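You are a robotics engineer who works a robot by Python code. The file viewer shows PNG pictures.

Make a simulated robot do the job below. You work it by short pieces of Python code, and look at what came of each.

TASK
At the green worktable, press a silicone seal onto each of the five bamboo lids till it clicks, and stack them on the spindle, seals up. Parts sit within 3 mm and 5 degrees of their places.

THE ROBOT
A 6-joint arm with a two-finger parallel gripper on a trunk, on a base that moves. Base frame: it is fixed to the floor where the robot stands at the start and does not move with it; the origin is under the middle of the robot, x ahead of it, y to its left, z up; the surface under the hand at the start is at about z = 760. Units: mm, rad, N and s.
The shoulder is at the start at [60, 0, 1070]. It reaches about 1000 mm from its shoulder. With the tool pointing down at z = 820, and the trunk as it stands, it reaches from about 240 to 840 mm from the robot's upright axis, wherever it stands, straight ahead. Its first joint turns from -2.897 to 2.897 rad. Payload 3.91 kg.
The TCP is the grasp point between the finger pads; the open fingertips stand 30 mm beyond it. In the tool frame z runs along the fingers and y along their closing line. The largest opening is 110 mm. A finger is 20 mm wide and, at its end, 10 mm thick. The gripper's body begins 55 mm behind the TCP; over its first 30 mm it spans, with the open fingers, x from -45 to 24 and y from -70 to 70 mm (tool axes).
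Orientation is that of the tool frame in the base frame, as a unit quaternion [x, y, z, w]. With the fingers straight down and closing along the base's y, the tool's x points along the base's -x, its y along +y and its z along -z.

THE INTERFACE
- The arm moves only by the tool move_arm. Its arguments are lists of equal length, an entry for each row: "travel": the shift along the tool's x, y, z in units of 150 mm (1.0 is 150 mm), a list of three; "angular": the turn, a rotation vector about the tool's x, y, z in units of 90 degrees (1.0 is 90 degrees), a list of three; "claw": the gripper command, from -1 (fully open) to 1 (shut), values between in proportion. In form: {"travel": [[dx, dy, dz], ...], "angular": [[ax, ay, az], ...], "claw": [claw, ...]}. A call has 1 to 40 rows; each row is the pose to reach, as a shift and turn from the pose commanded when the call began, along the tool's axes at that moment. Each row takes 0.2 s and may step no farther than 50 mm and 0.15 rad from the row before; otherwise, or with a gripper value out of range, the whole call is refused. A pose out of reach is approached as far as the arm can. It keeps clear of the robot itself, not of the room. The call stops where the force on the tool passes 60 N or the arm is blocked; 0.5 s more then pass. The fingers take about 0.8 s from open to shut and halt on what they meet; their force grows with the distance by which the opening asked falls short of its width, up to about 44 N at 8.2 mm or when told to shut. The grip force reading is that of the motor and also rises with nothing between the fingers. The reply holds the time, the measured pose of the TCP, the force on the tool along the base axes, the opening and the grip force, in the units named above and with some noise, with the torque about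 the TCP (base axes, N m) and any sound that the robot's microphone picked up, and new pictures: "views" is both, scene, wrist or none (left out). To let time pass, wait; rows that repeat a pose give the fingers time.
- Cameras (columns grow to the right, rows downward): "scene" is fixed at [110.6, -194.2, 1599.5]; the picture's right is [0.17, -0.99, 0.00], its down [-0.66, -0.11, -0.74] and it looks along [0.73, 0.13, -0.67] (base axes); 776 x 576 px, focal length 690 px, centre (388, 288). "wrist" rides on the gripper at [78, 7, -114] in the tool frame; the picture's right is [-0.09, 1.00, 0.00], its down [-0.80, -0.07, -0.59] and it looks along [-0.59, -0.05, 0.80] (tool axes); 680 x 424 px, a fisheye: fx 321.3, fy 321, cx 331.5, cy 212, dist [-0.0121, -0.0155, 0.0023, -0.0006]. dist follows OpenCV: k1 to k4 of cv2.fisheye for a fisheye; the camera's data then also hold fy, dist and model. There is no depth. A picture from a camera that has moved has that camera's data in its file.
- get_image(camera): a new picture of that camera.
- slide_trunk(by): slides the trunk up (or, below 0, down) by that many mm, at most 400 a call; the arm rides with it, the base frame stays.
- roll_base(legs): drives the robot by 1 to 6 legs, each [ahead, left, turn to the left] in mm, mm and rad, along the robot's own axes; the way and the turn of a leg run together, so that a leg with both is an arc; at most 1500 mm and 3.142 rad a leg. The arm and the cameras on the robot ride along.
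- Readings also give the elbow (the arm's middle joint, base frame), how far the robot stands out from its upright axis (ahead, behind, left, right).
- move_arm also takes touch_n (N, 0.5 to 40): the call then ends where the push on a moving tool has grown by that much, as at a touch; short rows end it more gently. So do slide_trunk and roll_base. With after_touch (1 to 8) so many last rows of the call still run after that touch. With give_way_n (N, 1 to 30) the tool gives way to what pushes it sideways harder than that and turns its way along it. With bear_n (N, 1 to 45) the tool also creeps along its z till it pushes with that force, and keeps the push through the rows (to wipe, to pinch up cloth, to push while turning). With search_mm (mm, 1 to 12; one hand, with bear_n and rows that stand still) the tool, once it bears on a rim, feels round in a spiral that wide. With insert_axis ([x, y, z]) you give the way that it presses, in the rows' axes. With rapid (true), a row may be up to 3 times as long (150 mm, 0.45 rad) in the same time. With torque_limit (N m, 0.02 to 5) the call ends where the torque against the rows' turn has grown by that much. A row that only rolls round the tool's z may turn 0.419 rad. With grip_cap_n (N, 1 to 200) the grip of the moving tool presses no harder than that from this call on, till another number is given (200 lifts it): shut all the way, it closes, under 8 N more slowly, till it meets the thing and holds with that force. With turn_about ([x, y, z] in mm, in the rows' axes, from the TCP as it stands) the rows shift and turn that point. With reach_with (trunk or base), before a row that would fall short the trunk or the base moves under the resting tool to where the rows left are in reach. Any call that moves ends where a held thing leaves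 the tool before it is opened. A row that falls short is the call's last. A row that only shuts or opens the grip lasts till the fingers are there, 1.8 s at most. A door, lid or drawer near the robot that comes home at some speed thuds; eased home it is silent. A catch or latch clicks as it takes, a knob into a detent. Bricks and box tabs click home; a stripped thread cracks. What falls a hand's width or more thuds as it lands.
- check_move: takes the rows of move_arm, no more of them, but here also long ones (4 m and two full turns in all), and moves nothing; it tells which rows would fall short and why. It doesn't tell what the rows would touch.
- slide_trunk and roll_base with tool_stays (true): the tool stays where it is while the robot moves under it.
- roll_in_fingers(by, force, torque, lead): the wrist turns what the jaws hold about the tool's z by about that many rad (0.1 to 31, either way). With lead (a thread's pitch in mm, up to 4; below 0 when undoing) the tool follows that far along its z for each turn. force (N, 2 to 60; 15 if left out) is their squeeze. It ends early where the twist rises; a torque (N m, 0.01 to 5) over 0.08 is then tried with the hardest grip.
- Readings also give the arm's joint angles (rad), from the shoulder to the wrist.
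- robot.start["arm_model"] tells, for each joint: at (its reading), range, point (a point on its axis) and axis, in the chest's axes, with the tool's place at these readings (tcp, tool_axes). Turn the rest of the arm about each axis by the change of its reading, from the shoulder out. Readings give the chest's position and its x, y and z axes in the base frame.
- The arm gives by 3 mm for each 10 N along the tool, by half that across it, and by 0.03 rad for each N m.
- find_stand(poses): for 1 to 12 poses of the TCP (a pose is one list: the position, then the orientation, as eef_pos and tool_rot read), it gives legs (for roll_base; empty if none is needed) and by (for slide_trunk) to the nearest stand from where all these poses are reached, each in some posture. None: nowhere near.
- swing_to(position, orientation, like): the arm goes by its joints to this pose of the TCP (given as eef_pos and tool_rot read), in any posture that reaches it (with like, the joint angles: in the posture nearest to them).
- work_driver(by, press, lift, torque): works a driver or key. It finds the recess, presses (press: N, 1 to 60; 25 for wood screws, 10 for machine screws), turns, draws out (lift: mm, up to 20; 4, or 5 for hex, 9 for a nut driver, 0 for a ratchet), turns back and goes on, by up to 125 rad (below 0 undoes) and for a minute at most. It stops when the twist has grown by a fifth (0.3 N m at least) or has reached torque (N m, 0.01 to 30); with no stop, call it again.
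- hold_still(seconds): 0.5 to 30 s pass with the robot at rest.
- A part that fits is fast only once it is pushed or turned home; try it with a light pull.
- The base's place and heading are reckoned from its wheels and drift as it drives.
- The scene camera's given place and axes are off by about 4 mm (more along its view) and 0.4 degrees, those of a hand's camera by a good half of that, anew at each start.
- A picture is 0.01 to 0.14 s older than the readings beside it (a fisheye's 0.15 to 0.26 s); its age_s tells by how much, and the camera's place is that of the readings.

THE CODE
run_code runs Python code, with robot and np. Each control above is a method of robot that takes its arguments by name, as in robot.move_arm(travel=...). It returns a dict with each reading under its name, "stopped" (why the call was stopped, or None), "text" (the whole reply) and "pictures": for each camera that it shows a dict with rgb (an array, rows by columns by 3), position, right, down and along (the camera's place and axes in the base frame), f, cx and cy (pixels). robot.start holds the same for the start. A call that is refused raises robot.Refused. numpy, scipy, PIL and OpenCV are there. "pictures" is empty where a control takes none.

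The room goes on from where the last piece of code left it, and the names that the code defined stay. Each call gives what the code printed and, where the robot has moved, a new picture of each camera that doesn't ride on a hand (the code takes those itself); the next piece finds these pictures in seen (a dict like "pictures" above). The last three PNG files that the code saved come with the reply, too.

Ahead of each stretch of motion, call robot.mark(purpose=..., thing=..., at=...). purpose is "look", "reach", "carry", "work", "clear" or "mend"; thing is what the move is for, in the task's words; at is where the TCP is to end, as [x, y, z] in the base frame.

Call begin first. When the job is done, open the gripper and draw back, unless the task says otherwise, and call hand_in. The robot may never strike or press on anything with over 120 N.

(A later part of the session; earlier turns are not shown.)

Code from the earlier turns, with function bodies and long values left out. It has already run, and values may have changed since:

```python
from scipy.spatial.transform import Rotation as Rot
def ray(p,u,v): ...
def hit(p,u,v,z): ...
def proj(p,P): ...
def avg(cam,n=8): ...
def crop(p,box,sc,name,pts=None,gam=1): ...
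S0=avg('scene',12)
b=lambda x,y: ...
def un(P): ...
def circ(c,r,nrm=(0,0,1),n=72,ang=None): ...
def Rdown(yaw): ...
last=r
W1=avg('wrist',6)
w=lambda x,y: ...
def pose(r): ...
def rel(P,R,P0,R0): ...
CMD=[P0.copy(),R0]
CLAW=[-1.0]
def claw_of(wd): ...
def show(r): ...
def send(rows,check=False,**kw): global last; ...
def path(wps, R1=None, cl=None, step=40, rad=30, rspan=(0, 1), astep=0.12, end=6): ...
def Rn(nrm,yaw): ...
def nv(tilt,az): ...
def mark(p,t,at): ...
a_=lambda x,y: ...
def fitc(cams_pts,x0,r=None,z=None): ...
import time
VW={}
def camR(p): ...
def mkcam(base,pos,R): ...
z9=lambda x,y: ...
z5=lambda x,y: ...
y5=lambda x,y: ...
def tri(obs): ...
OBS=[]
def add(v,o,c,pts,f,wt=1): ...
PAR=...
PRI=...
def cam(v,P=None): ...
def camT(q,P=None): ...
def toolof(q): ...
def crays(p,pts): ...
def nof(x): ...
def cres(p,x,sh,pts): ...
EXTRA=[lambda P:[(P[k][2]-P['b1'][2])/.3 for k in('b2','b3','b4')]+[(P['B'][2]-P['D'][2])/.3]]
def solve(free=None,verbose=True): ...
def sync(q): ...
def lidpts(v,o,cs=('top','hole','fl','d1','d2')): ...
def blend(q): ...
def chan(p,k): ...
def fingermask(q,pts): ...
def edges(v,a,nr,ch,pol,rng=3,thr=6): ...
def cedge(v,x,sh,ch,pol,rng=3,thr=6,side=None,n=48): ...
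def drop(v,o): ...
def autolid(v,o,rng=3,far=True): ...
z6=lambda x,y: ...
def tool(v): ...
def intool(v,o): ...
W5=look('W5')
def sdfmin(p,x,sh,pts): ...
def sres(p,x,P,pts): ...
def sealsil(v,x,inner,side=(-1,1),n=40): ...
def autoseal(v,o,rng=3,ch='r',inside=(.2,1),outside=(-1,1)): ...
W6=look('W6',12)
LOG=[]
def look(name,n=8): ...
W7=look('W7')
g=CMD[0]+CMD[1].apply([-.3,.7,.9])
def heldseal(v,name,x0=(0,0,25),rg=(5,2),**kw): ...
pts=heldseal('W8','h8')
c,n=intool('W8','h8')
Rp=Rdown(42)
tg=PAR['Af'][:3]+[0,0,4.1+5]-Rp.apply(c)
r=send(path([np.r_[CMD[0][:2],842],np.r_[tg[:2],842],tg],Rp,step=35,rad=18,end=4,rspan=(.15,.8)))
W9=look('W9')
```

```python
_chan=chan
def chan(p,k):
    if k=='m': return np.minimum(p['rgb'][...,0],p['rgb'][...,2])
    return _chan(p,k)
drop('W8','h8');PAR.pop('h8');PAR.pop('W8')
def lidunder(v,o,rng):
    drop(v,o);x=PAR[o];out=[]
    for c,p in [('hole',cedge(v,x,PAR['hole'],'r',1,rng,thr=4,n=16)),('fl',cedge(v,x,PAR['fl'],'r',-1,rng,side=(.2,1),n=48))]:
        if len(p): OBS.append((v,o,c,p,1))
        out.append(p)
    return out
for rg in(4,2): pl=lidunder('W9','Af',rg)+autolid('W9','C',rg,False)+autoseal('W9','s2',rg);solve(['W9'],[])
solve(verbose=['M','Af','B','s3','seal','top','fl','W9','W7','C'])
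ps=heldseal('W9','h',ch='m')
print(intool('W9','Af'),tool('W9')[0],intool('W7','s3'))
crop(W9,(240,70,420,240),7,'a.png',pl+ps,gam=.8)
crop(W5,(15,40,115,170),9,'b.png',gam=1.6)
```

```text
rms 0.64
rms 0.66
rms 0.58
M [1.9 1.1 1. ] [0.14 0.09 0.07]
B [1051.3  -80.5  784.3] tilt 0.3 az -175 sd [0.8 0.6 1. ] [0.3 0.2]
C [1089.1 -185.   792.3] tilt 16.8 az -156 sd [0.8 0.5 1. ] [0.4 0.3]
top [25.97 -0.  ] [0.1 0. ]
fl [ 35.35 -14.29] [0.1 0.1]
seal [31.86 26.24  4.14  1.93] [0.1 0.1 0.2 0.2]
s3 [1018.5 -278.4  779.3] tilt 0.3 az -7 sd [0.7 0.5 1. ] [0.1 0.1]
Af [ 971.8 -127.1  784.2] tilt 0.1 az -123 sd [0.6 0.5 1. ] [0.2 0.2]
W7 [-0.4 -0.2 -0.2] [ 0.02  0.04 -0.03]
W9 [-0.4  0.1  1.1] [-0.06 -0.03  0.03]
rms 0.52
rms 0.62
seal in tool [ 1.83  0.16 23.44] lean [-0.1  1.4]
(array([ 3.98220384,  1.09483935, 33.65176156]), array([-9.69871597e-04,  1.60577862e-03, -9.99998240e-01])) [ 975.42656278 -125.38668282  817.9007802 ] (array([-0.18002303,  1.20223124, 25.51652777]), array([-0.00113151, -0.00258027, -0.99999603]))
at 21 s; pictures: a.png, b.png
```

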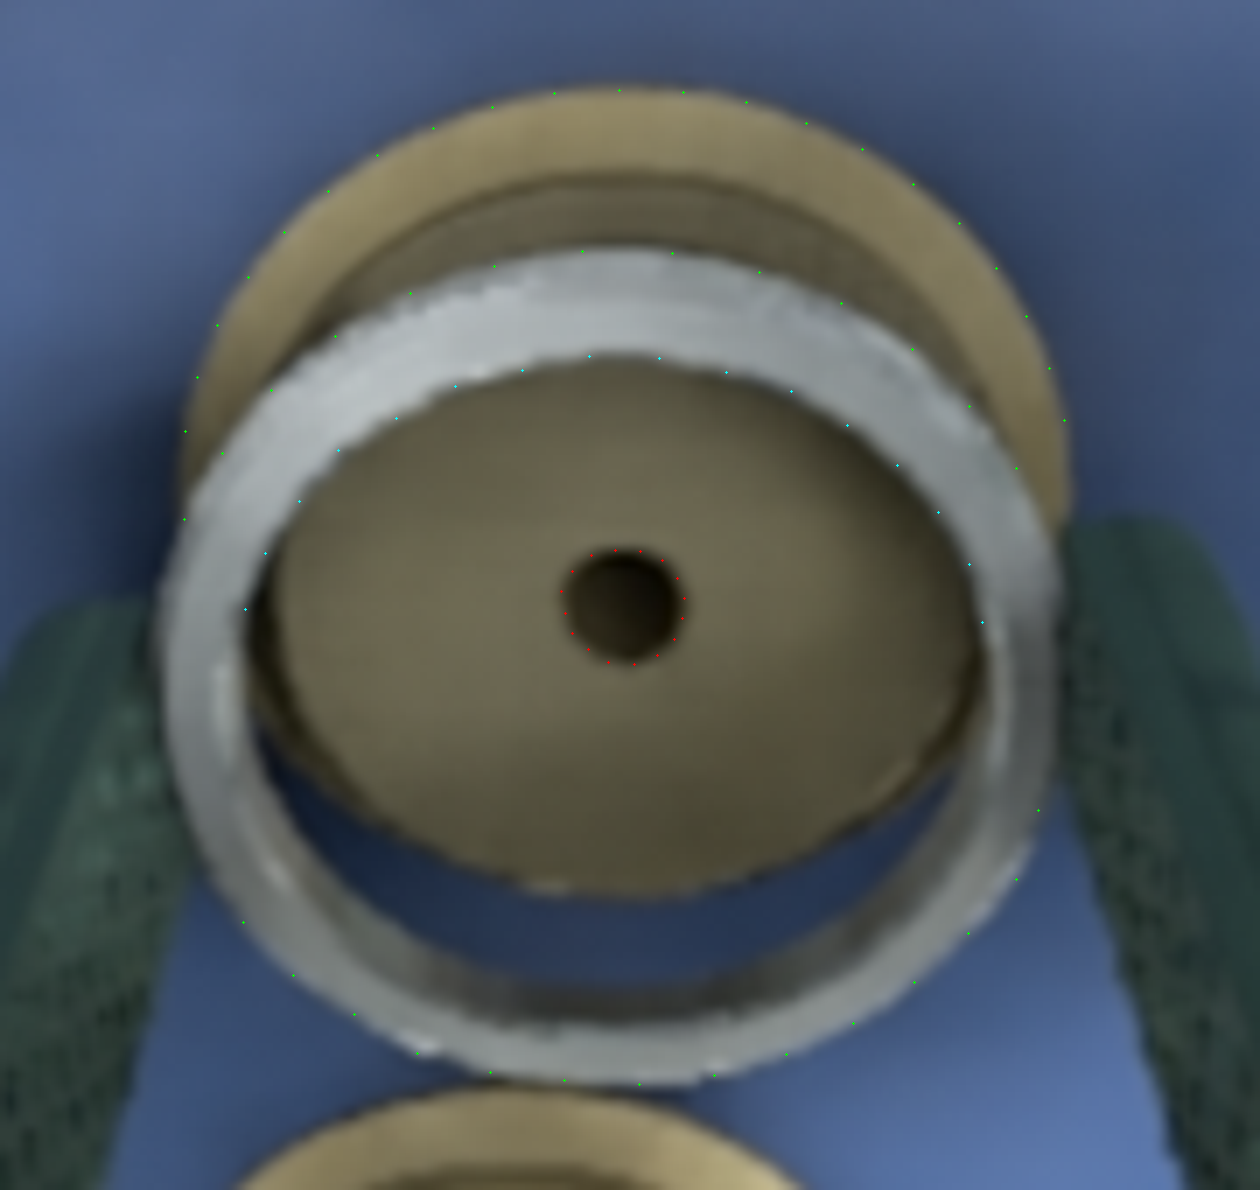

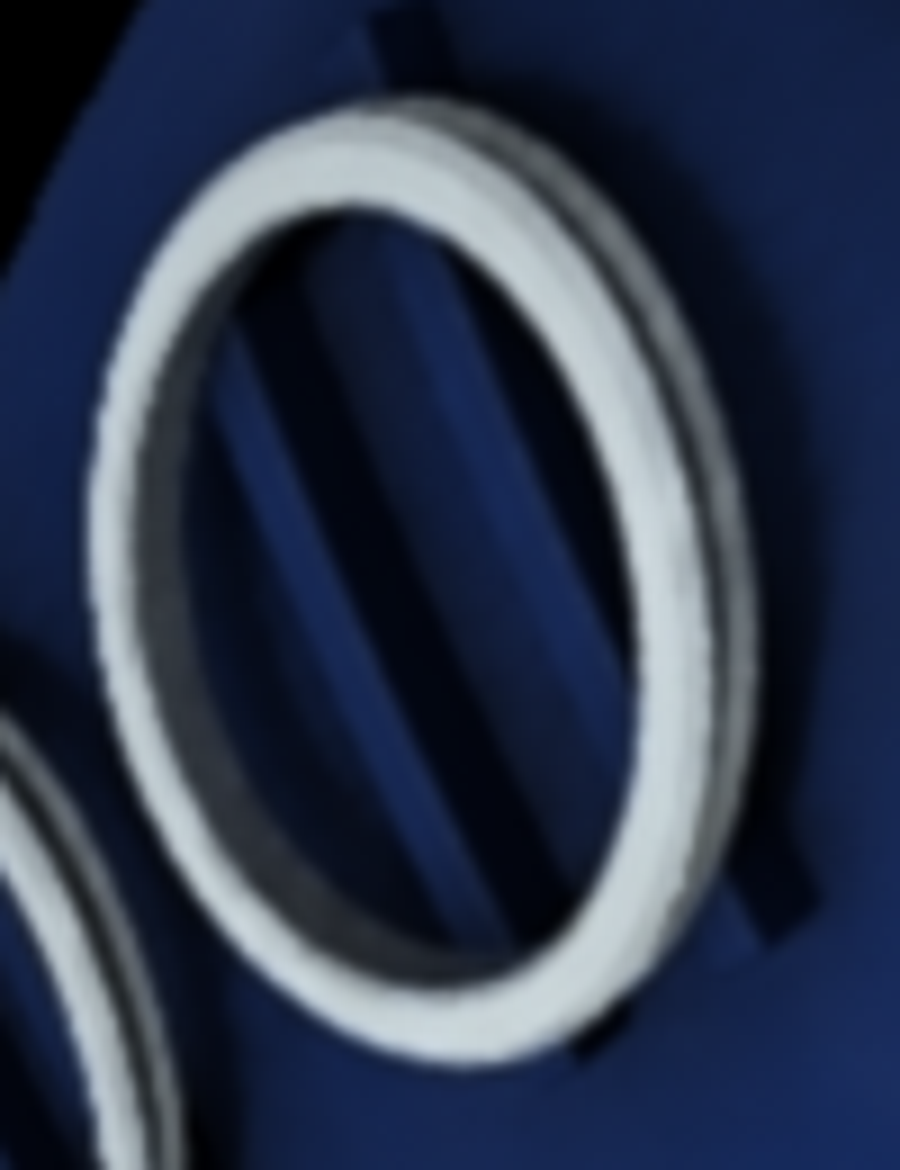

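```python
p0=CMD[0]+CMD[1].apply([2.3,.9,0])
mark('work','silicone seal',p0-[0,0,12])
r=send([(p0-[0,0,d],CMD[1],1) for d in (2,4,5.5,7,8.5,10,11.5,13,14.5)],touch_n=6)
def pressinfo(v,o,name='a.png'):
    q=look(v)
    PAR['l']=PAR[o].copy();PRI['l']=(np.r_[PAR[o][:3],0,0],np.r_[99,99,1.,.01,.01])
    for rg in(5,2):
        drop(v,'l');OBS[:]=[x for x in OBS if x[1] not in('l','h')]
        pl=lidunder(v,'l',rg);solve(['l'],[])
    ps=heldseal(v,'h',ch='m')
    cl=intool(v,'l')[0];cs=intool(v,'h')[0];print('lid in tool',cl.round(2),'lid-seal',(cl-cs).round(2))
    crop(q,(240,70,420,250),6,name,pl+ps,gam=.8);return cl,cs
cl,cs=pressinfo('W10','Af')
```

```text
{'stopped': "stopped in row 9: the force on the tool changed by as much as was asked; the commanded pose now lies on the row's line, as far along as the tool got", 'time': 23.1, 'eef_pos': [971.7, -127.0, 807.9], 'tool_rot': [-0.358, 0.934, 0.002, 0.001], 'contact_force': [0.2, -0.6, 0.6], 'wrist_torque': [0.03, 0.01, 0.03], 'width': 62.3, 'gripper_force': 43.9}
    ["joints allow a turn about the tool's z of: [2.618, -3.316]", 'heard: snap', "stopped in row 9: the force on the tool changed by as much as was asked; the commanded pose now lies on the row's line, as far along as the tool got"]
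W10 meas-cmd [-0.12  0.   -0.56  0.25 -0.01 -0.05]
rms 0.47
rms 0.46
rms 0.96
rms 0.99
seal in tool [ 1.83  0.21 23.48] lean [0.2 1.8]
lid in tool [ 1.11  0.   22.24] lid-seal [-0.72 -0.21 -1.24]
at 23 s; pictures: scene, a.png
```

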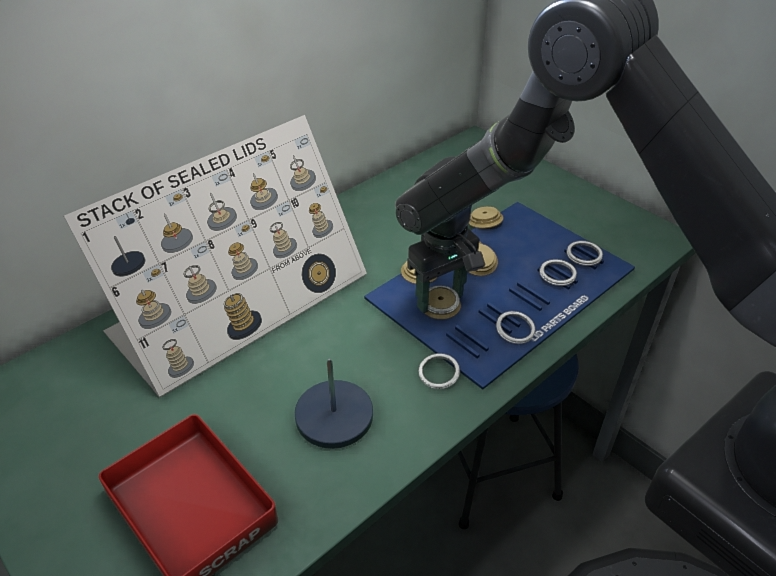

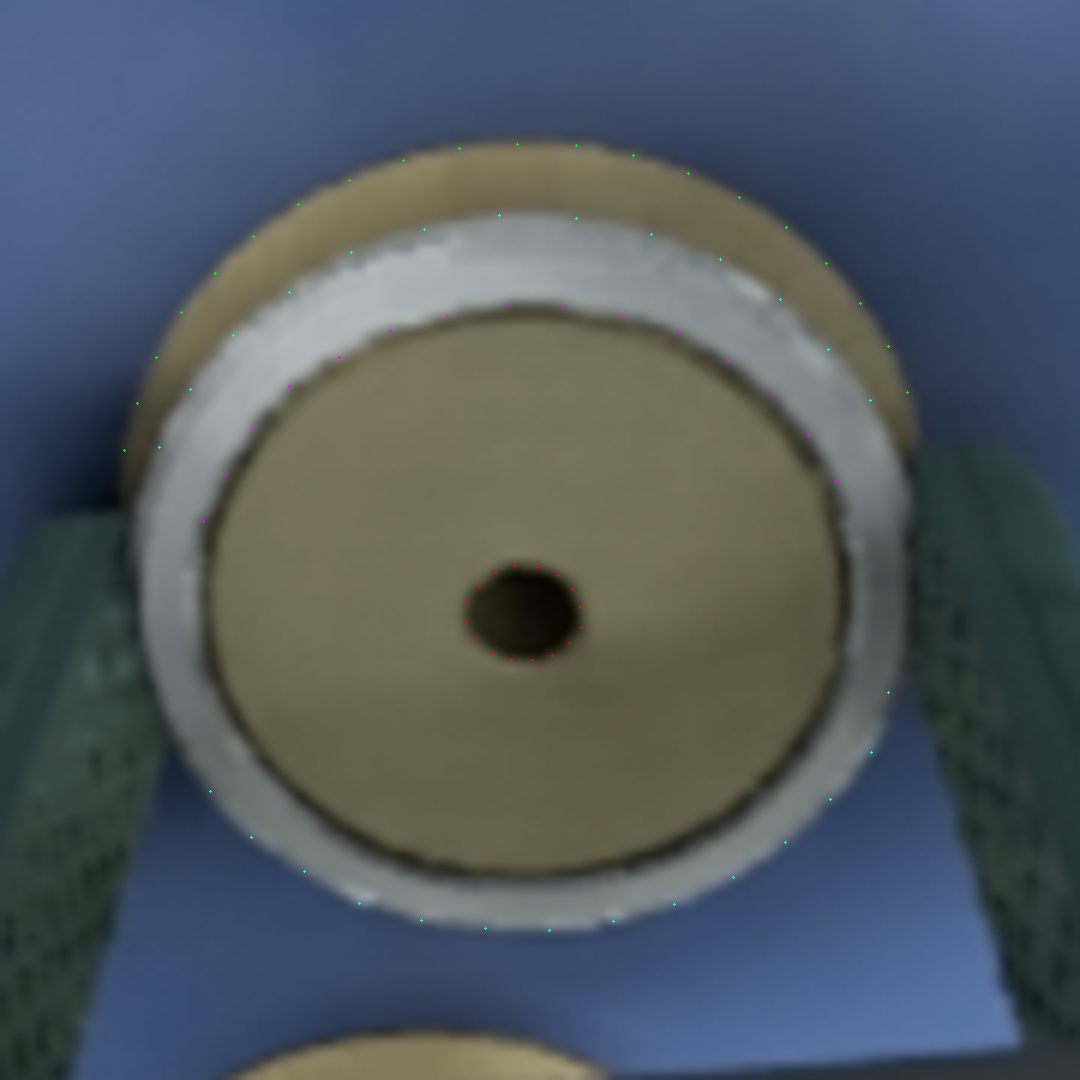

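```python
def clean():
    OBS[:]=[x for x in OBS if x[1] not in('l','h')];PAR.pop('l',None);PAR.pop('h',None);PRI.pop('l',None)
    for k in [k for k in PAR if k[0]=='W' and not any(o[0]==k for o in OBS)]: PAR.pop(k)
clean()
PAR['sp']=np.array([714.,0,772,0,0]);PRI['sp']=(PAR['sp'].copy(),np.r_[99,99,99,.003,.003]);PAR['spt']=np.array([57.5,0]);PRI['spt']=(PAR['spt'].copy(),np.array([9,.001]))
c10=lambda x,y:(280+x/10-.5,345+y/10-.5)
add('S','sp','spt',[(150,680),(570,350),(926,640),(520,982),(250,470),(830,450),(260,890),(800,890)],c10)
solve(['sp'],[])
def autosp(v,rng,side=(-1,-.15)):
    drop(v,'sp');x=PAR['sp']
    a=cedge(v,x,PAR['spt'],'gb',1,rng,thr=2,side=side,n=48);bb=cedge(v,x,PAR['spt'],'g',-1,min(rng,2),thr=4,side=(.5,1),n=48)
    OBS.append((v,'sp','spt',np.vstack([a,bb]),.8));return [a,bb]
for rg in(3,1.6):
    p1=autosp('S',rg);p2=autosp('W1',rg);solve(['sp','spt'],[])
solve(verbose=['sp','spt','S','s1'])
for z in range(880,892,2): print(z,hit(cam('S'),*c10(492,137),z).round(1))
up=CMD[0]+[0,0,25]
mark('work','silicone seal',up)
r=send(path([up],step=15,end=4))
def heldlid(v,name='a.png'):
    clean();PAR.setdefault(v,np.zeros(6));P,R=tool(v);n=R.apply([0,0,-1]);PAR['l']=np.r_[P+R.apply([1,0,22]),n[:2]/n[2]]
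    ps=heldseal(v,'h',ch='m')
    PRI['l']=(np.r_[PAR['l'][:3],PAR['h'][3:]],np.r_[99,99,99,.01,.01])
    for rg in(6,2): pl=lidunder(v,'l',rg);solve(['l'],[])
    (cl,nl),(cs,ns)=intool(v,'l'),intool(v,'h');print('lid in tool',cl.round(2),'lean',np.degrees(nl[:2]).round(1),'lid-seal',(cl-cs).round(2))
    if name: crop(VW[v],(240,70,420,250),6,name,pl+ps,gam=.8)
    OBS[:]=[x for x in OBS if x[1] not in('l','h')]
    return cl,nl
W11=look('W11');cl,nl=heldlid('W11')
crop(W1,(380,70,500,190),8,'b.png',p2);crop(S0,(280,345,390,455),8,'c.png',p1)
```

```text
rms 0.43
rms 0.32
rms 0.32
rms 0.57
S [-3.9  5.4  2.5] [-0.25  0.34  0.4 ]
s1 [ 823.2 -143.8  766.8] tilt 8.5 az 138 sd [0.7 0.6 1.2] [0.8 0.9]
sp [ 7.130e+02 -1.000e-01  7.742e+02] tilt 0.0 az 135 sd [0.8 0.9 1.2] [0.2 0.2]
spt [57.5  0. ] [0.2 0. ]
880 [720.7   3.  880. ]
882 [719.    2.5 882. ]
884 [717.3   1.9 884. ]
886 [715.6   1.4 886. ]
888 [713.9   0.9 888. ]
890 [7.122e+02 3.000e-01 8.900e+02]
{'stopped': None, 'time': 24.3, 'eef_pos': [969.4, -128.7, 830.8], 'tool_rot': [-0.358, 0.934, 0.001, 0.001], 'contact_force': [-0.7, -0.1, -0.1], 'wrist_torque': [-0.02, 0.0, 0.03], 'width': 62.3, 'gripper_force': 44.0}
    ["joints allow a turn about the tool's z of: [2.618, -3.316]"]
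W11 meas-cmd [-1.41 -1.39 -1.79  0.22 -0.02 -0.01]
rms 1.35
rms 0.83
seal in tool [ 1.99  0.24 23.05] lean [-0.   1.9]
rms 2.01
rms 0.53
lid in tool [ 1.32  0.09 21.87] lean [-0.1  1.1] lid-seal [-0.67 -0.15 -1.17]
at 24 s; pictures: scene, a.png, b.png, c.png
```

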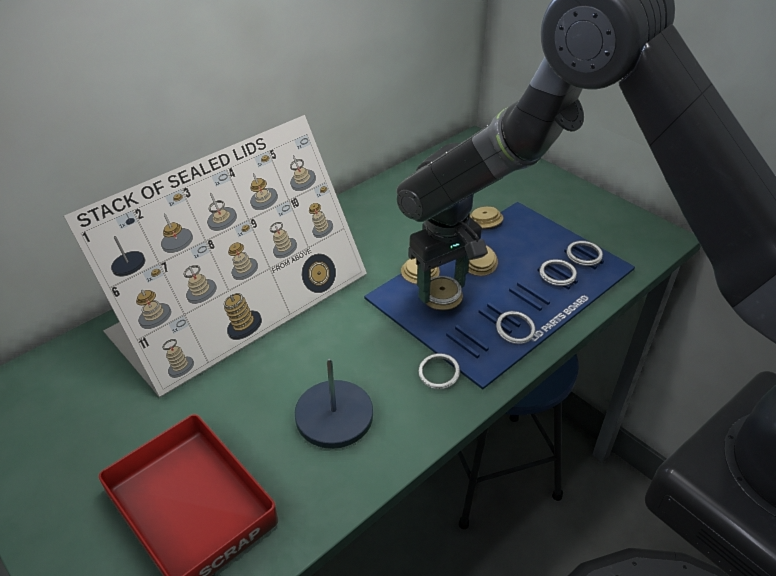

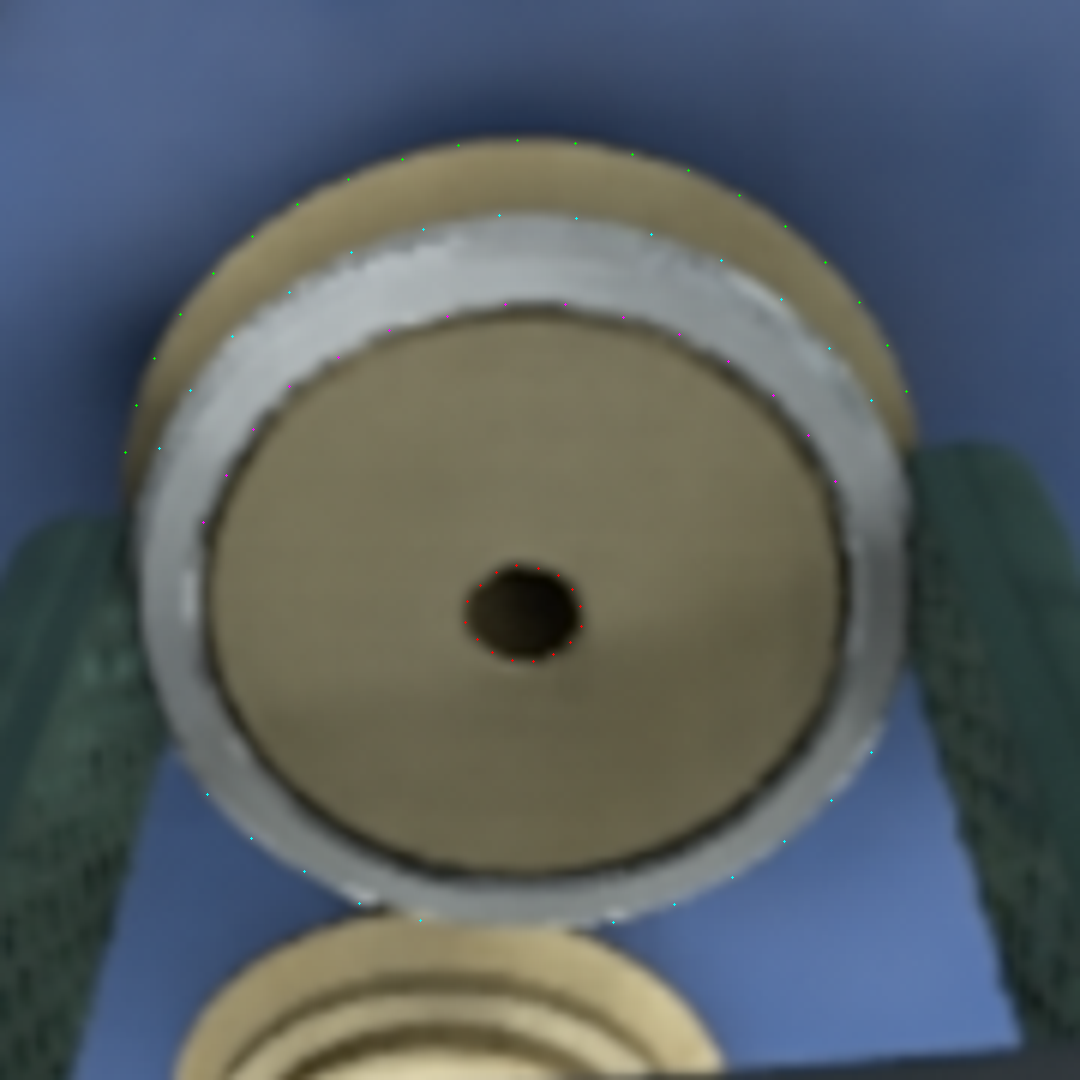

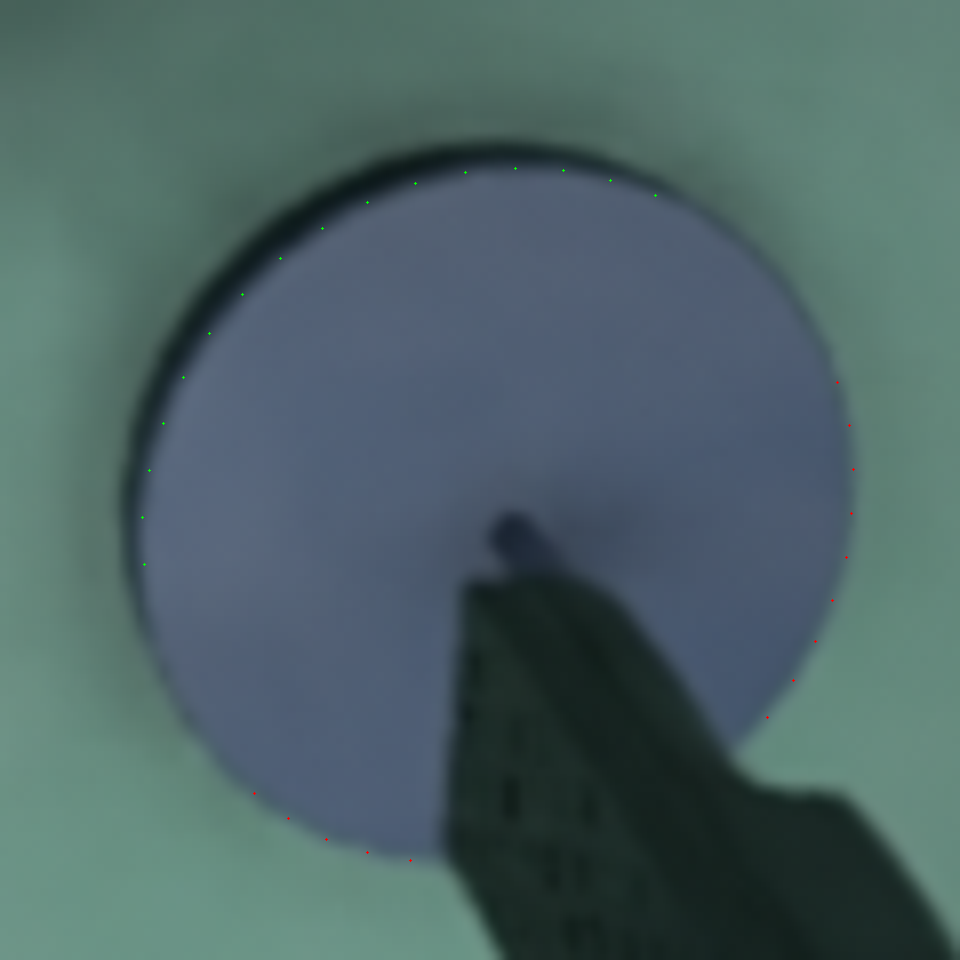

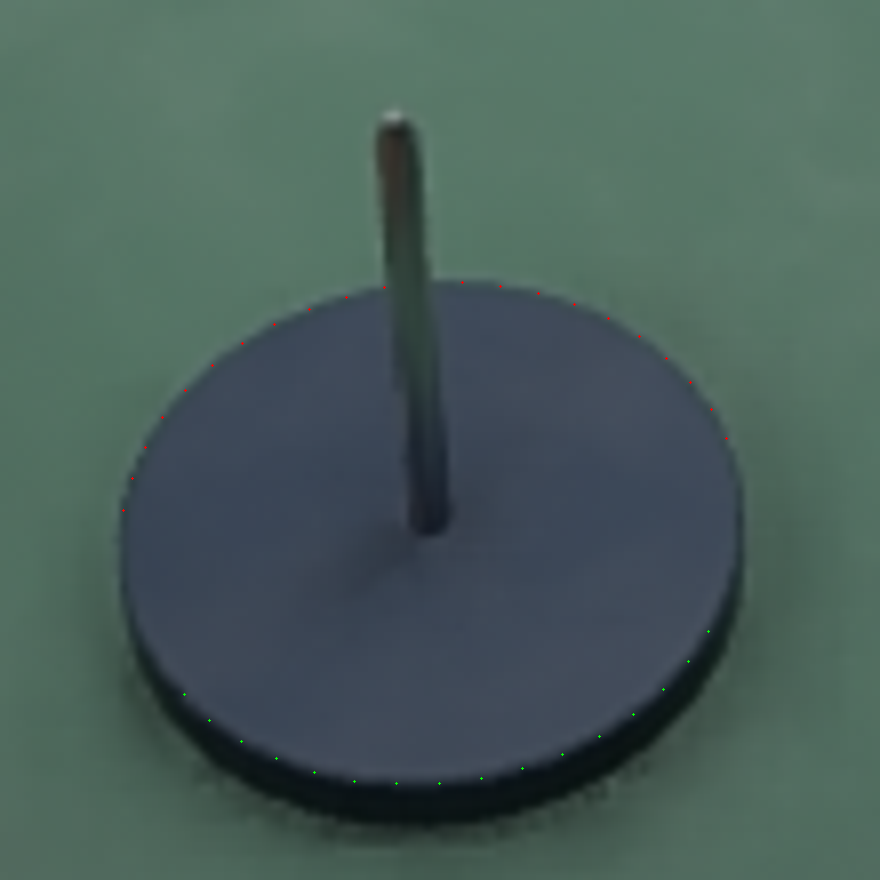

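```python
def Rlevel(nl,yaw):
    R=Rdown(yaw);n=R.apply(nl);ax=np.cross(n,[0,0,1]);return Rot.from_rotvec(ax)*R
Rs=Rlevel(nl*[.7,.7,1],55)
tg=np.r_[PAR['sp'][:2],889+18+7]-Rs.apply(cl)
mark('carry','sealed bamboo lid',tg)
rows=path([CMD[0]+[-40,20,75],np.r_[tg[:2]+[70,-35],955],tg+[0,0,16],tg],Rs,step=42,rad=40,end=4)
print(len(rows));r=send(rows)
W12=look('W12');cl,nl=heldlid('W12',None)
S2=avg('scene',8)
crop(W12,(200,0,460,250),5,'a.png',[proj(cam('W12'),circ(PAR['sp'][:3],57.5)),proj(cam('W12'),[PAR['sp'][:3]+[0,0,z] for z in range(0,116,5)])],gam=.8)
crop(S2,(270,300,400,455),8,'b.png',gam=.7)
```

```text
13
{'stopped': None, 'time': 27.8, 'eef_pos': [714.9, 1.3, 935.7], 'tool_rot': [-0.462, 0.887, 0.006, -0.001], 'contact_force': [-0.3, 0.3, -0.2], 'wrist_torque': [0.03, 0.02, 0.02], 'width': 62.3, 'gripper_force': 44.1}
    ["joints allow a turn about the tool's z of: [2.269, -3.491]"]
W12 meas-cmd [ 0.98  1.1  -0.34  0.12 -0.14  0.05]
rms 0.68
rms 0.63
seal in tool [ 1.95  0.19 22.88] lean [0.3 1.7]
rms 2.07
rms 0.63
lid in tool [ 1.17  0.15 21.98] lean [0.  1.3] lid-seal [-0.79 -0.03 -0.89]
at 28 s; pictures: scene, a.png, b.png
```

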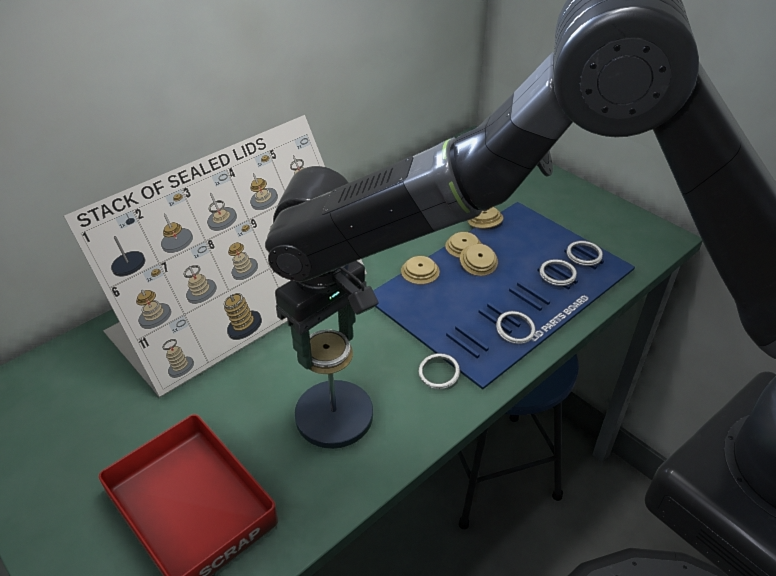

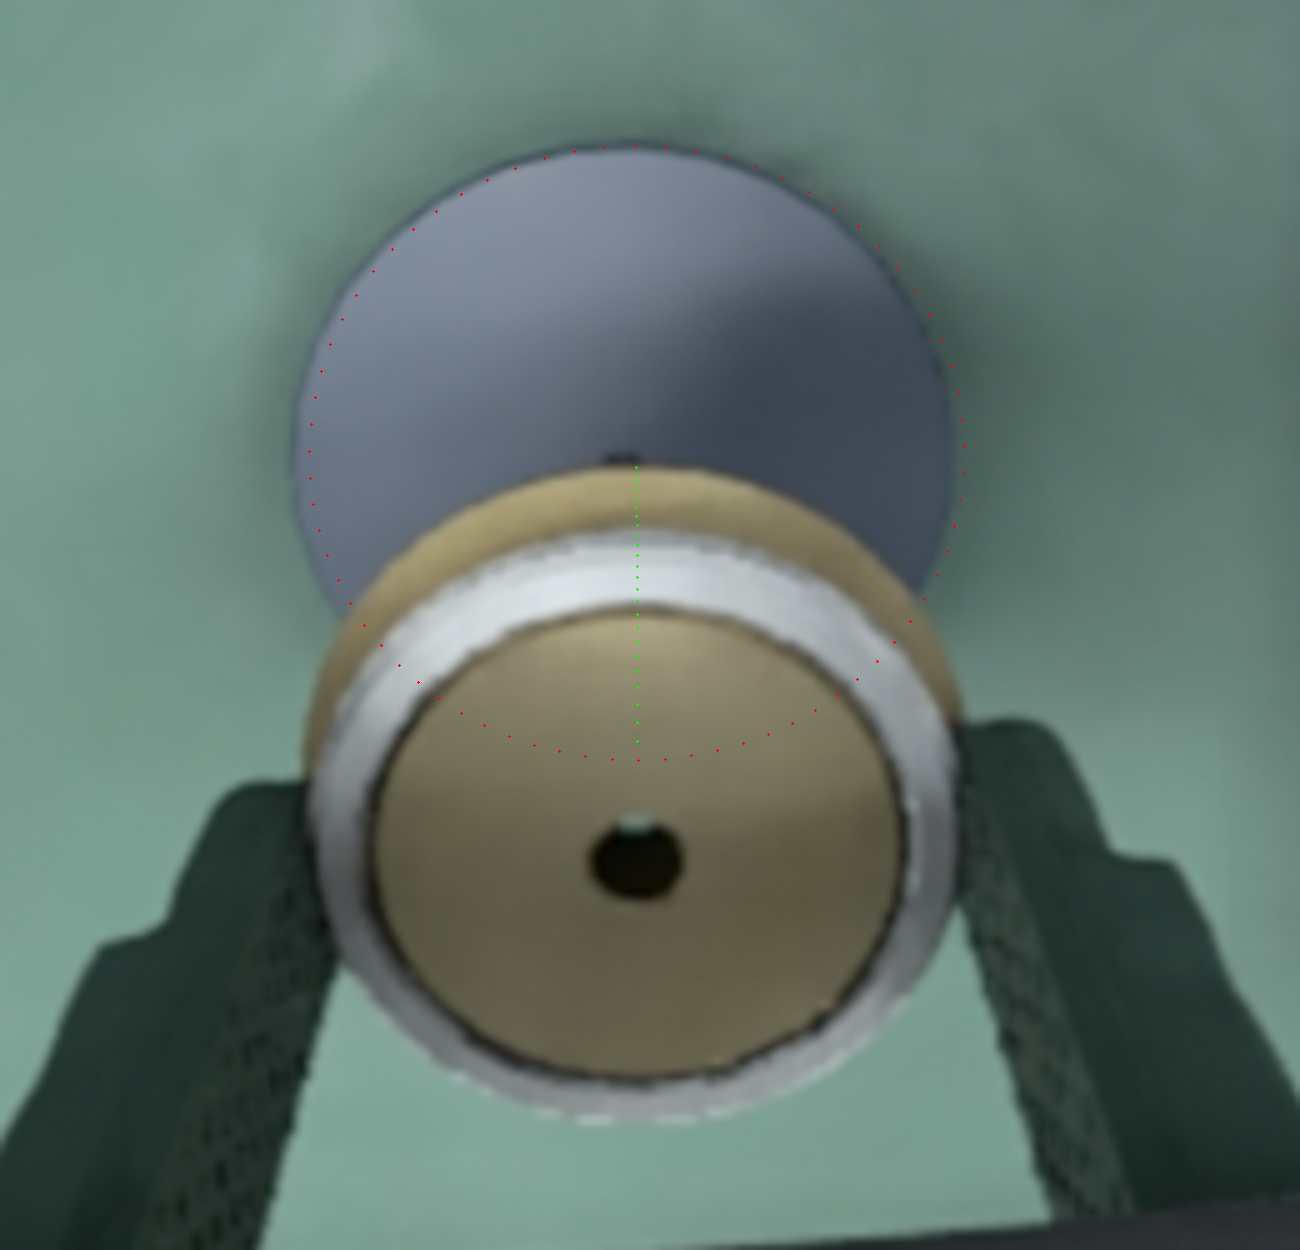

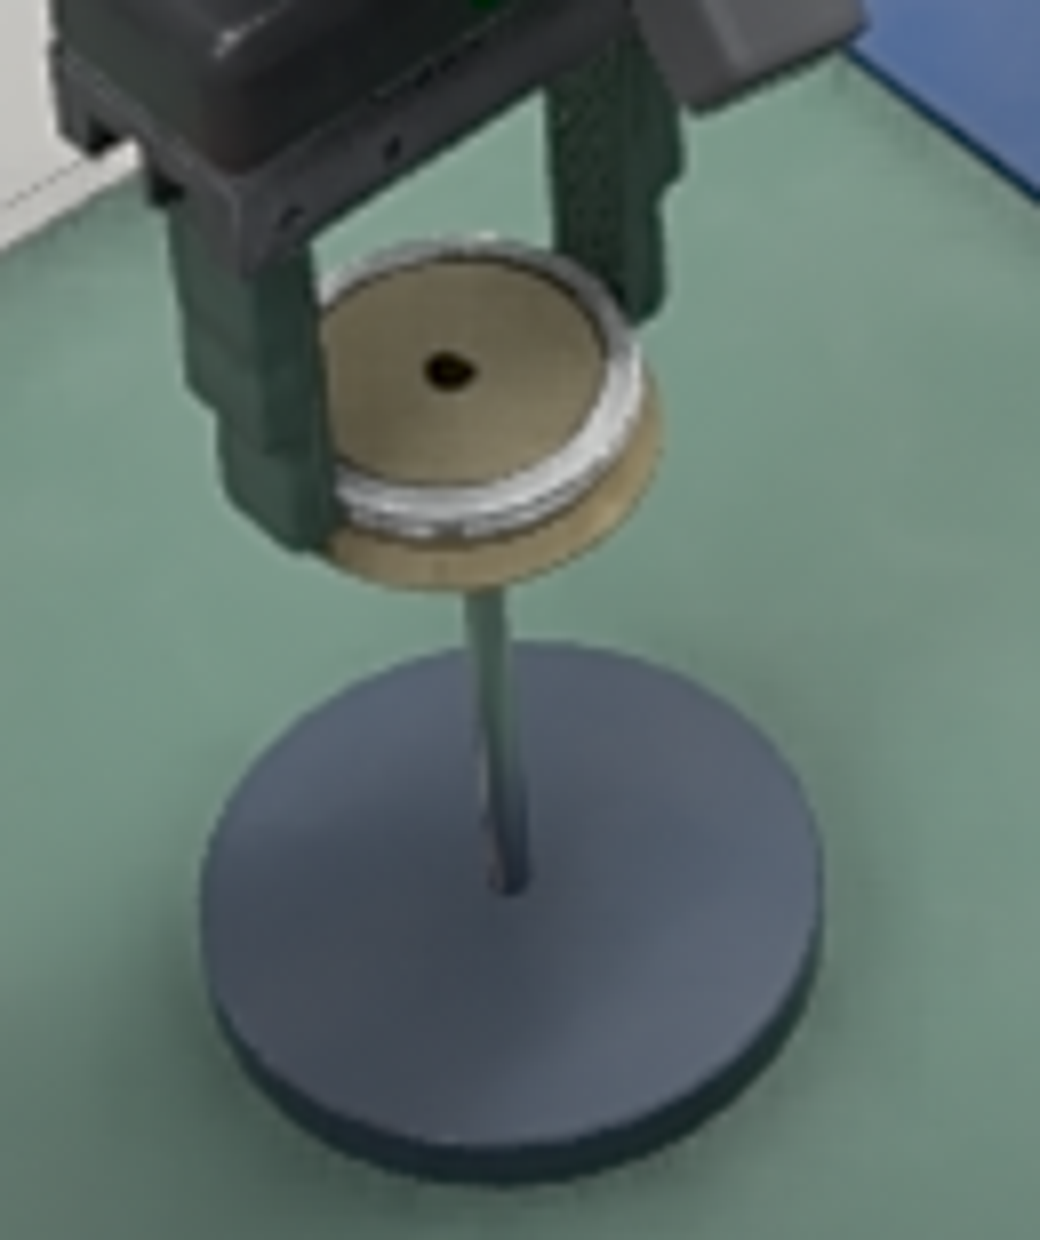

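```python
clean();PAR['W12']=np.zeros(6)
def spunder(v,rng):
    drop(v,'sp');a=cedge(v,PAR['sp'],PAR['spt'],'gb',1,rng,thr=1.2,side=(-.3,.45),n=72)
    bb=cedge(v,PAR['sp'],PAR['spt'],'g',-1,min(rng,2.5),thr=3,side=(.85,1),n=72)
    OBS.append((v,'sp','spt',np.vstack([a,bb]),1));return [a,bb]
for rg in(5,2):
    pts=spunder('W12',rg)+autoseal('W12','s1',rg)+autoseal('W12','s2',rg);solve(['W12','sp'],[])
solve(verbose=['sp','spt','S','s1','W12','W1','M'])
P,R=tool('W12');L=P+R.apply(cl);Lb=L-15*R.apply(nl)
print('lid top',L.round(1),'bottom',Lb.round(1),'need',(PAR['sp'][:3]-Lb).round(1))
hp=(270+450/8-.5,300+371/8-.5)
print('scene hole',hit(cam('S'),*hp,L[2]).round(1))
for z in range(882,892,2): print(z,hit(cam('S'),*c10(492,137),z).round(1))
crop(W12,(0,0,460,250),3,'a.png',pts,gam=.8)
```

```text
rms 0.97
rms 0.75
rms 0.59
S [0.2 4.8 1.2] [-0.14  0.43  0.35]
M [1.8 1.  1.8] [0.12 0.09 0.15]
W1 [ 0.6 -0.7  0.3] [0.14 0.04 0.09]
s1 [ 823.3 -143.8  768. ] tilt 8.1 az 137 sd [0.6 0.5 1.1] [0.6 0.6]
sp [ 7.140e+02 -3.000e-01  7.754e+02] tilt 0.2 az 49 sd [0.8 0.8 1.2] [0.2 0.2]
spt [57.49  0.  ] [0.2 0. ]
W12 [-1.3  0.5 -1.1] [-0.03  0.03  0.05]
lid top [712.7   1.7 912.4] bottom [712.8   1.7 897.4] need [   1.2   -2.  -122. ]
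scene hole [715.7   3.2 912.4]
882 [720.8   2.2 882. ]
884 [719.1   1.6 884. ]
886 [717.4   1.1 886. ]
888 [7.157e+02 6.000e-01 8.880e+02]
890 [714.   0. 890.]
at 28 s; pictures: a.png
```

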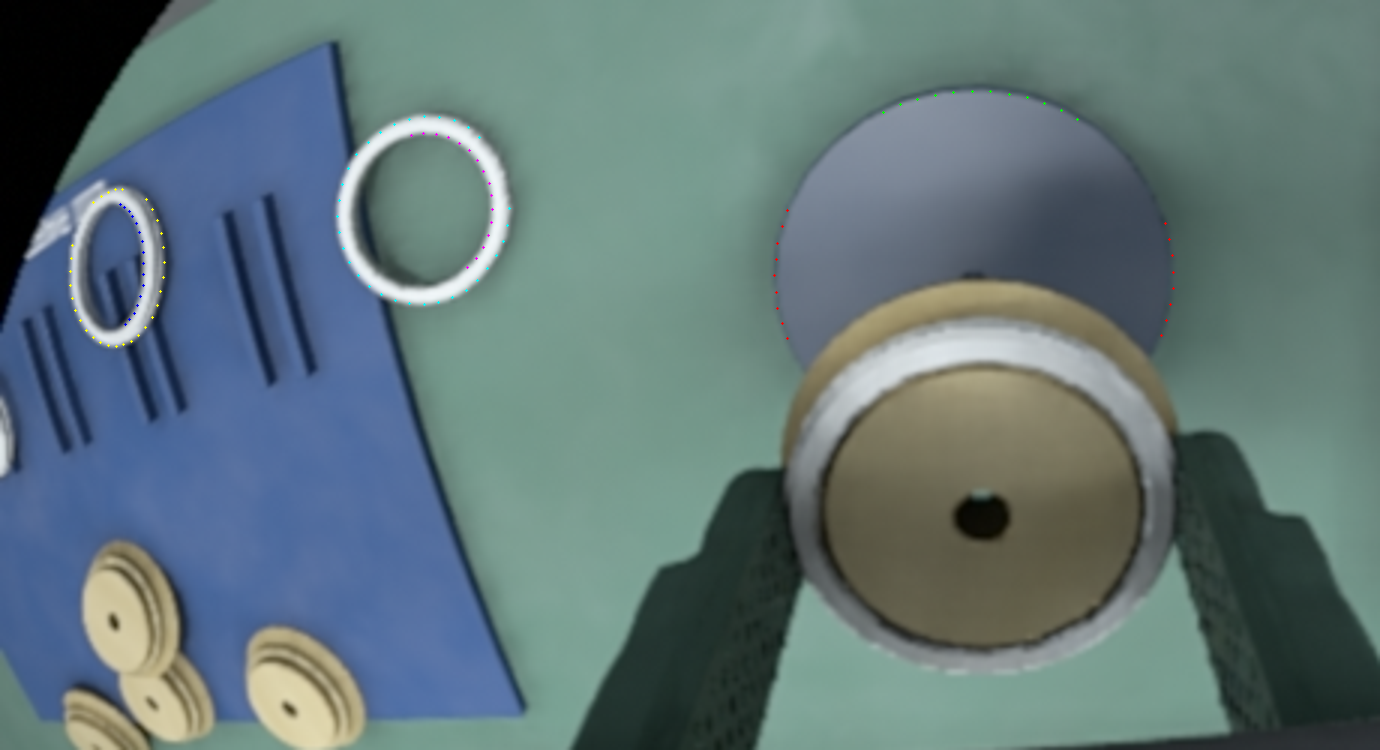

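```python
p0=CMD[0]+[.95,-2.3,0]
mark('carry','sealed bamboo lid',p0-[0,0,42])
r=send([(p0-[0,0,d],CMD[1],1) for d in (2,5,8,11,14,18,22,27,32,37,42)],touch_n=5)
W13=look('W13');cl,nl=heldlid('W13','a.png')
S2=avg('scene',8);crop(S2,(270,300,400,455),8,'b.png',[proj(cam('S'),circ(PAR['sp'][:3],57.5))],gam=.7)
```

```text
{'stopped': "stopped in row 11: the force on the tool changed by as much as was asked; the commanded pose now lies on the row's line, as far along as the tool got", 'time': 30.5, 'eef_pos': [715.0, -1.2, 903.4], 'tool_rot': [-0.462, 0.887, 0.008, 0.002], 'contact_force': [-0.5, 3.7, -0.3], 'wrist_torque': [0.06, 0.02, -0.01], 'width': 62.3, 'gripper_force': 43.4}
    ["joints allow a turn about the tool's z of: [2.269, -3.491]", "stopped in row 11: the force on the tool changed by as much as was asked; the commanded pose now lies on the row's line, as far along as the tool got"]
W13 meas-cmd [-0.01  0.51  0.48  0.44 -0.35  0.01]
rms 0.59
rms 0.69
seal in tool [ 1.96  0.22 22.89] lean [0.1 2. ]
rms 1.3
rms 1.35
lid in tool [ 1.7   0.22 20.67] lean [1.7 1.5] lid-seal [-0.26  0.   -2.22]
at 30 s; pictures: scene, a.png, b.png
```

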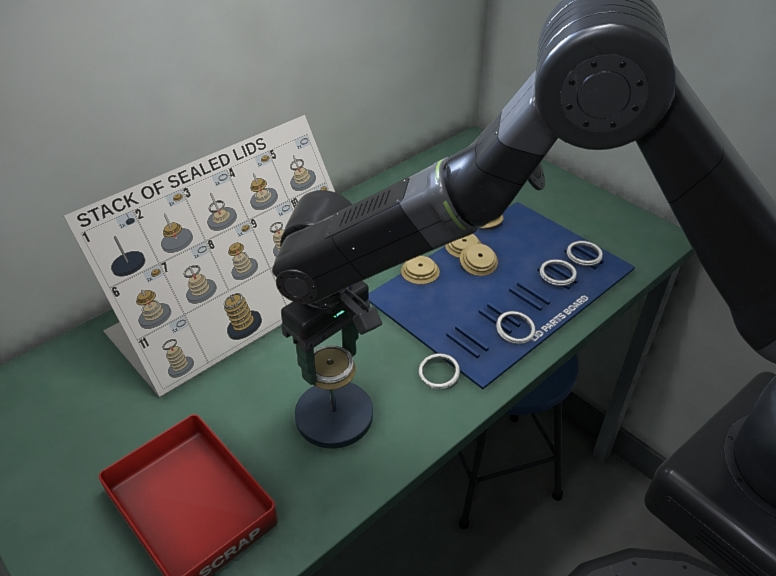

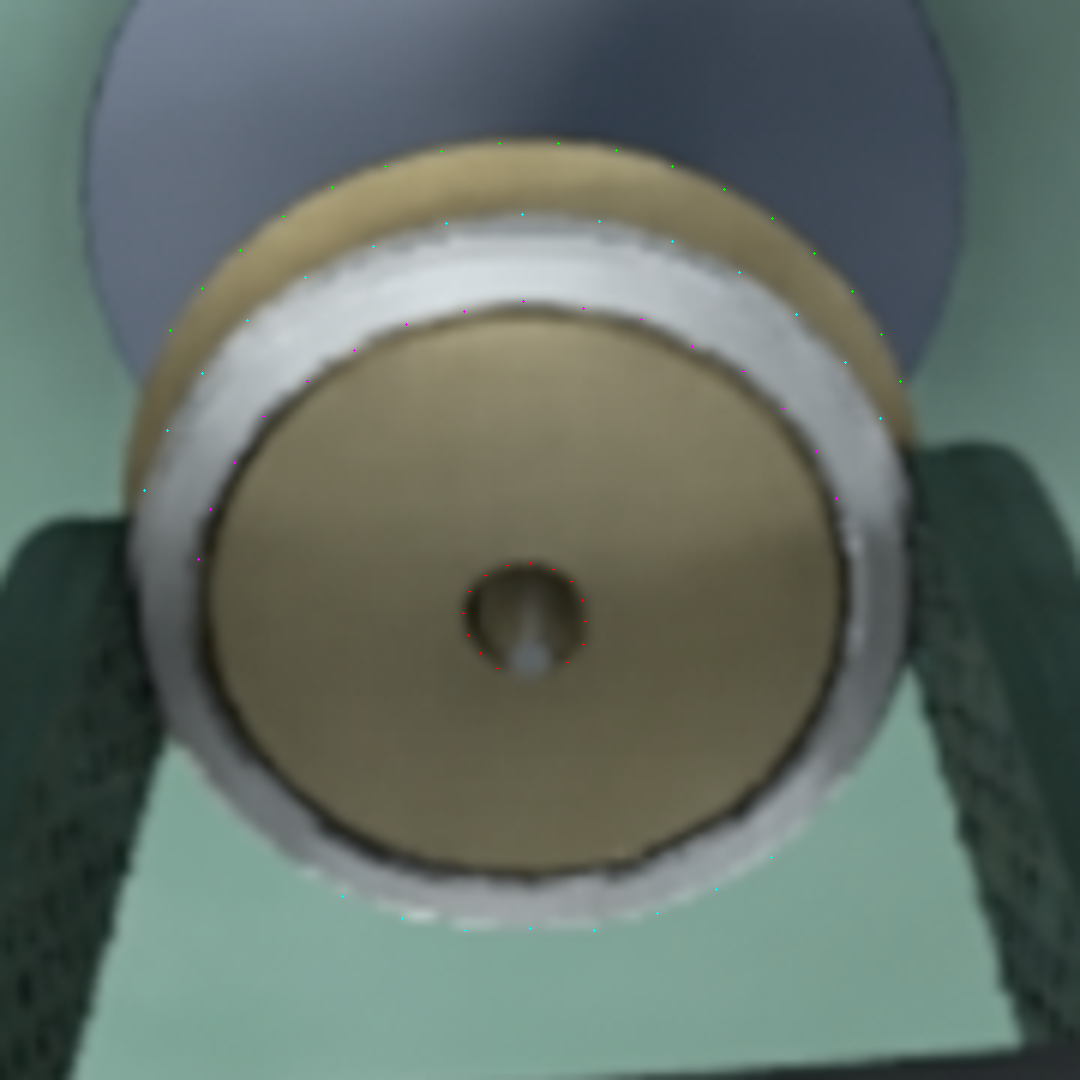

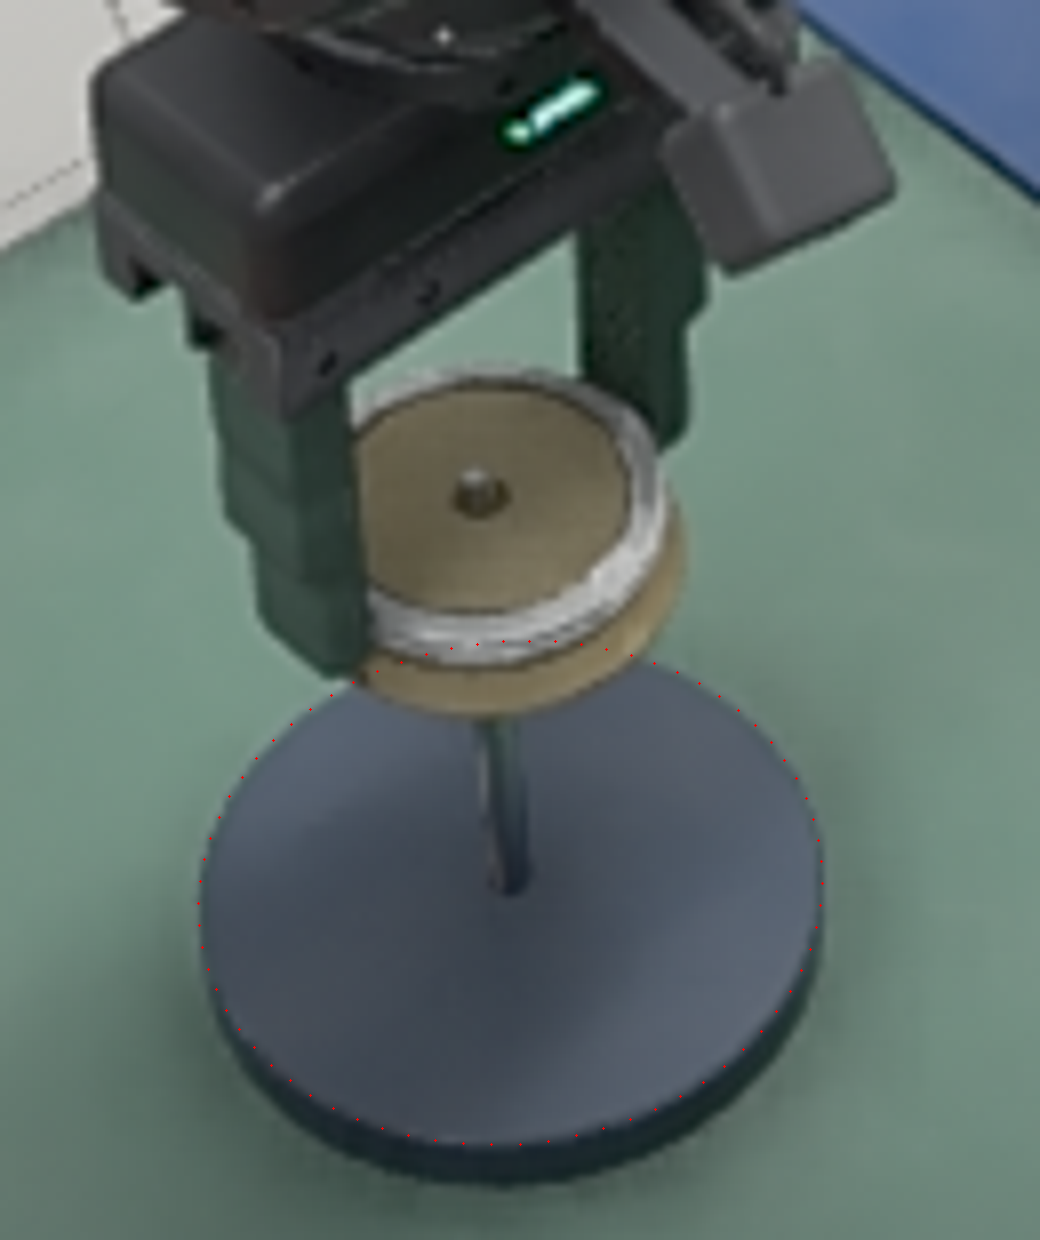

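```python
def send(rows,check=False,**kw):
    global last
    T=[];A=[];C=[]
    for P,R,cl_ in rows:
        t,a=rel(P,R,*CMD);T.append(t);A.append(a);C.append(float(cl_))
    if check: return robot.check_move(travel=T,angular=A,claw=C)['text']
    r=robot.move_arm(travel=T,angular=A,claw=C,**kw);last=r
    CLAW[0]=rows[-1][2];e=np.array(rows[-1][0],float)
    if r['stopped']:
        m=np.array(r['eef_pos'])
        if 'touch_n' in kw and len(rows)>1:
            d=e-rows[-2][0];d/=np.linalg.norm(d);e=e+d*((m-e)@d)
        else: e=m
    CMD[0]=e;CMD[1]=rows[-1][1]
    show(r);return r
def show(r):
    print({k:r.get(k) for k in ('time','eef_pos','contact_force','wrist_torque','width','gripper_force')})
    ex=[l[:90] for l in r['text'].split('\n') if l.split(':')[0] not in ('time','eef_pos','tool_rot','contact_force','wrist_torque','width','gripper_force','joint angles','elbow','trunk travel left (down, up)','robot x, y, heading','stands out','chest position','chest axes') and not l.startswith('joints allow')]
    if ex: print('   ',ex)
print(p0)
CMD[0]=np.r_[p0[:2],903.6]
xy=p0[:2]+[-.1,1.1]
mark('carry','sealed bamboo lid',np.r_[xy,836])
r=send([(np.r_[xy,z],CMD[1],1) for z in list(np.arange(900,840,-5))+[841,838,836]],touch_n=10)
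W14=look('W14')
crop(W14,(200,40,460,290),5,'a.png',gam=.8)
S2=avg('scene',8);crop(S2,(270,300,400,455),8,'b.png',[proj(cam('S'),circ(PAR['sp'][:3],57.5))],gam=.7)
```

```text
[715.05343019  -1.54113691 935.8718516 ]
{'time': 33.7, 'eef_pos': [715.1, -1.5, 835.6], 'contact_force': [-0.4, -0.3, 0.1], 'wrist_torque': [0.03, -0.02, 0.02], 'width': 62.3, 'gripper_force': 44.2}
W14 meas-cmd [ 0.54 -0.44  0.08  0.31 -0.34 -0.01]
at 34 s; pictures: scene, a.png, b.png
```

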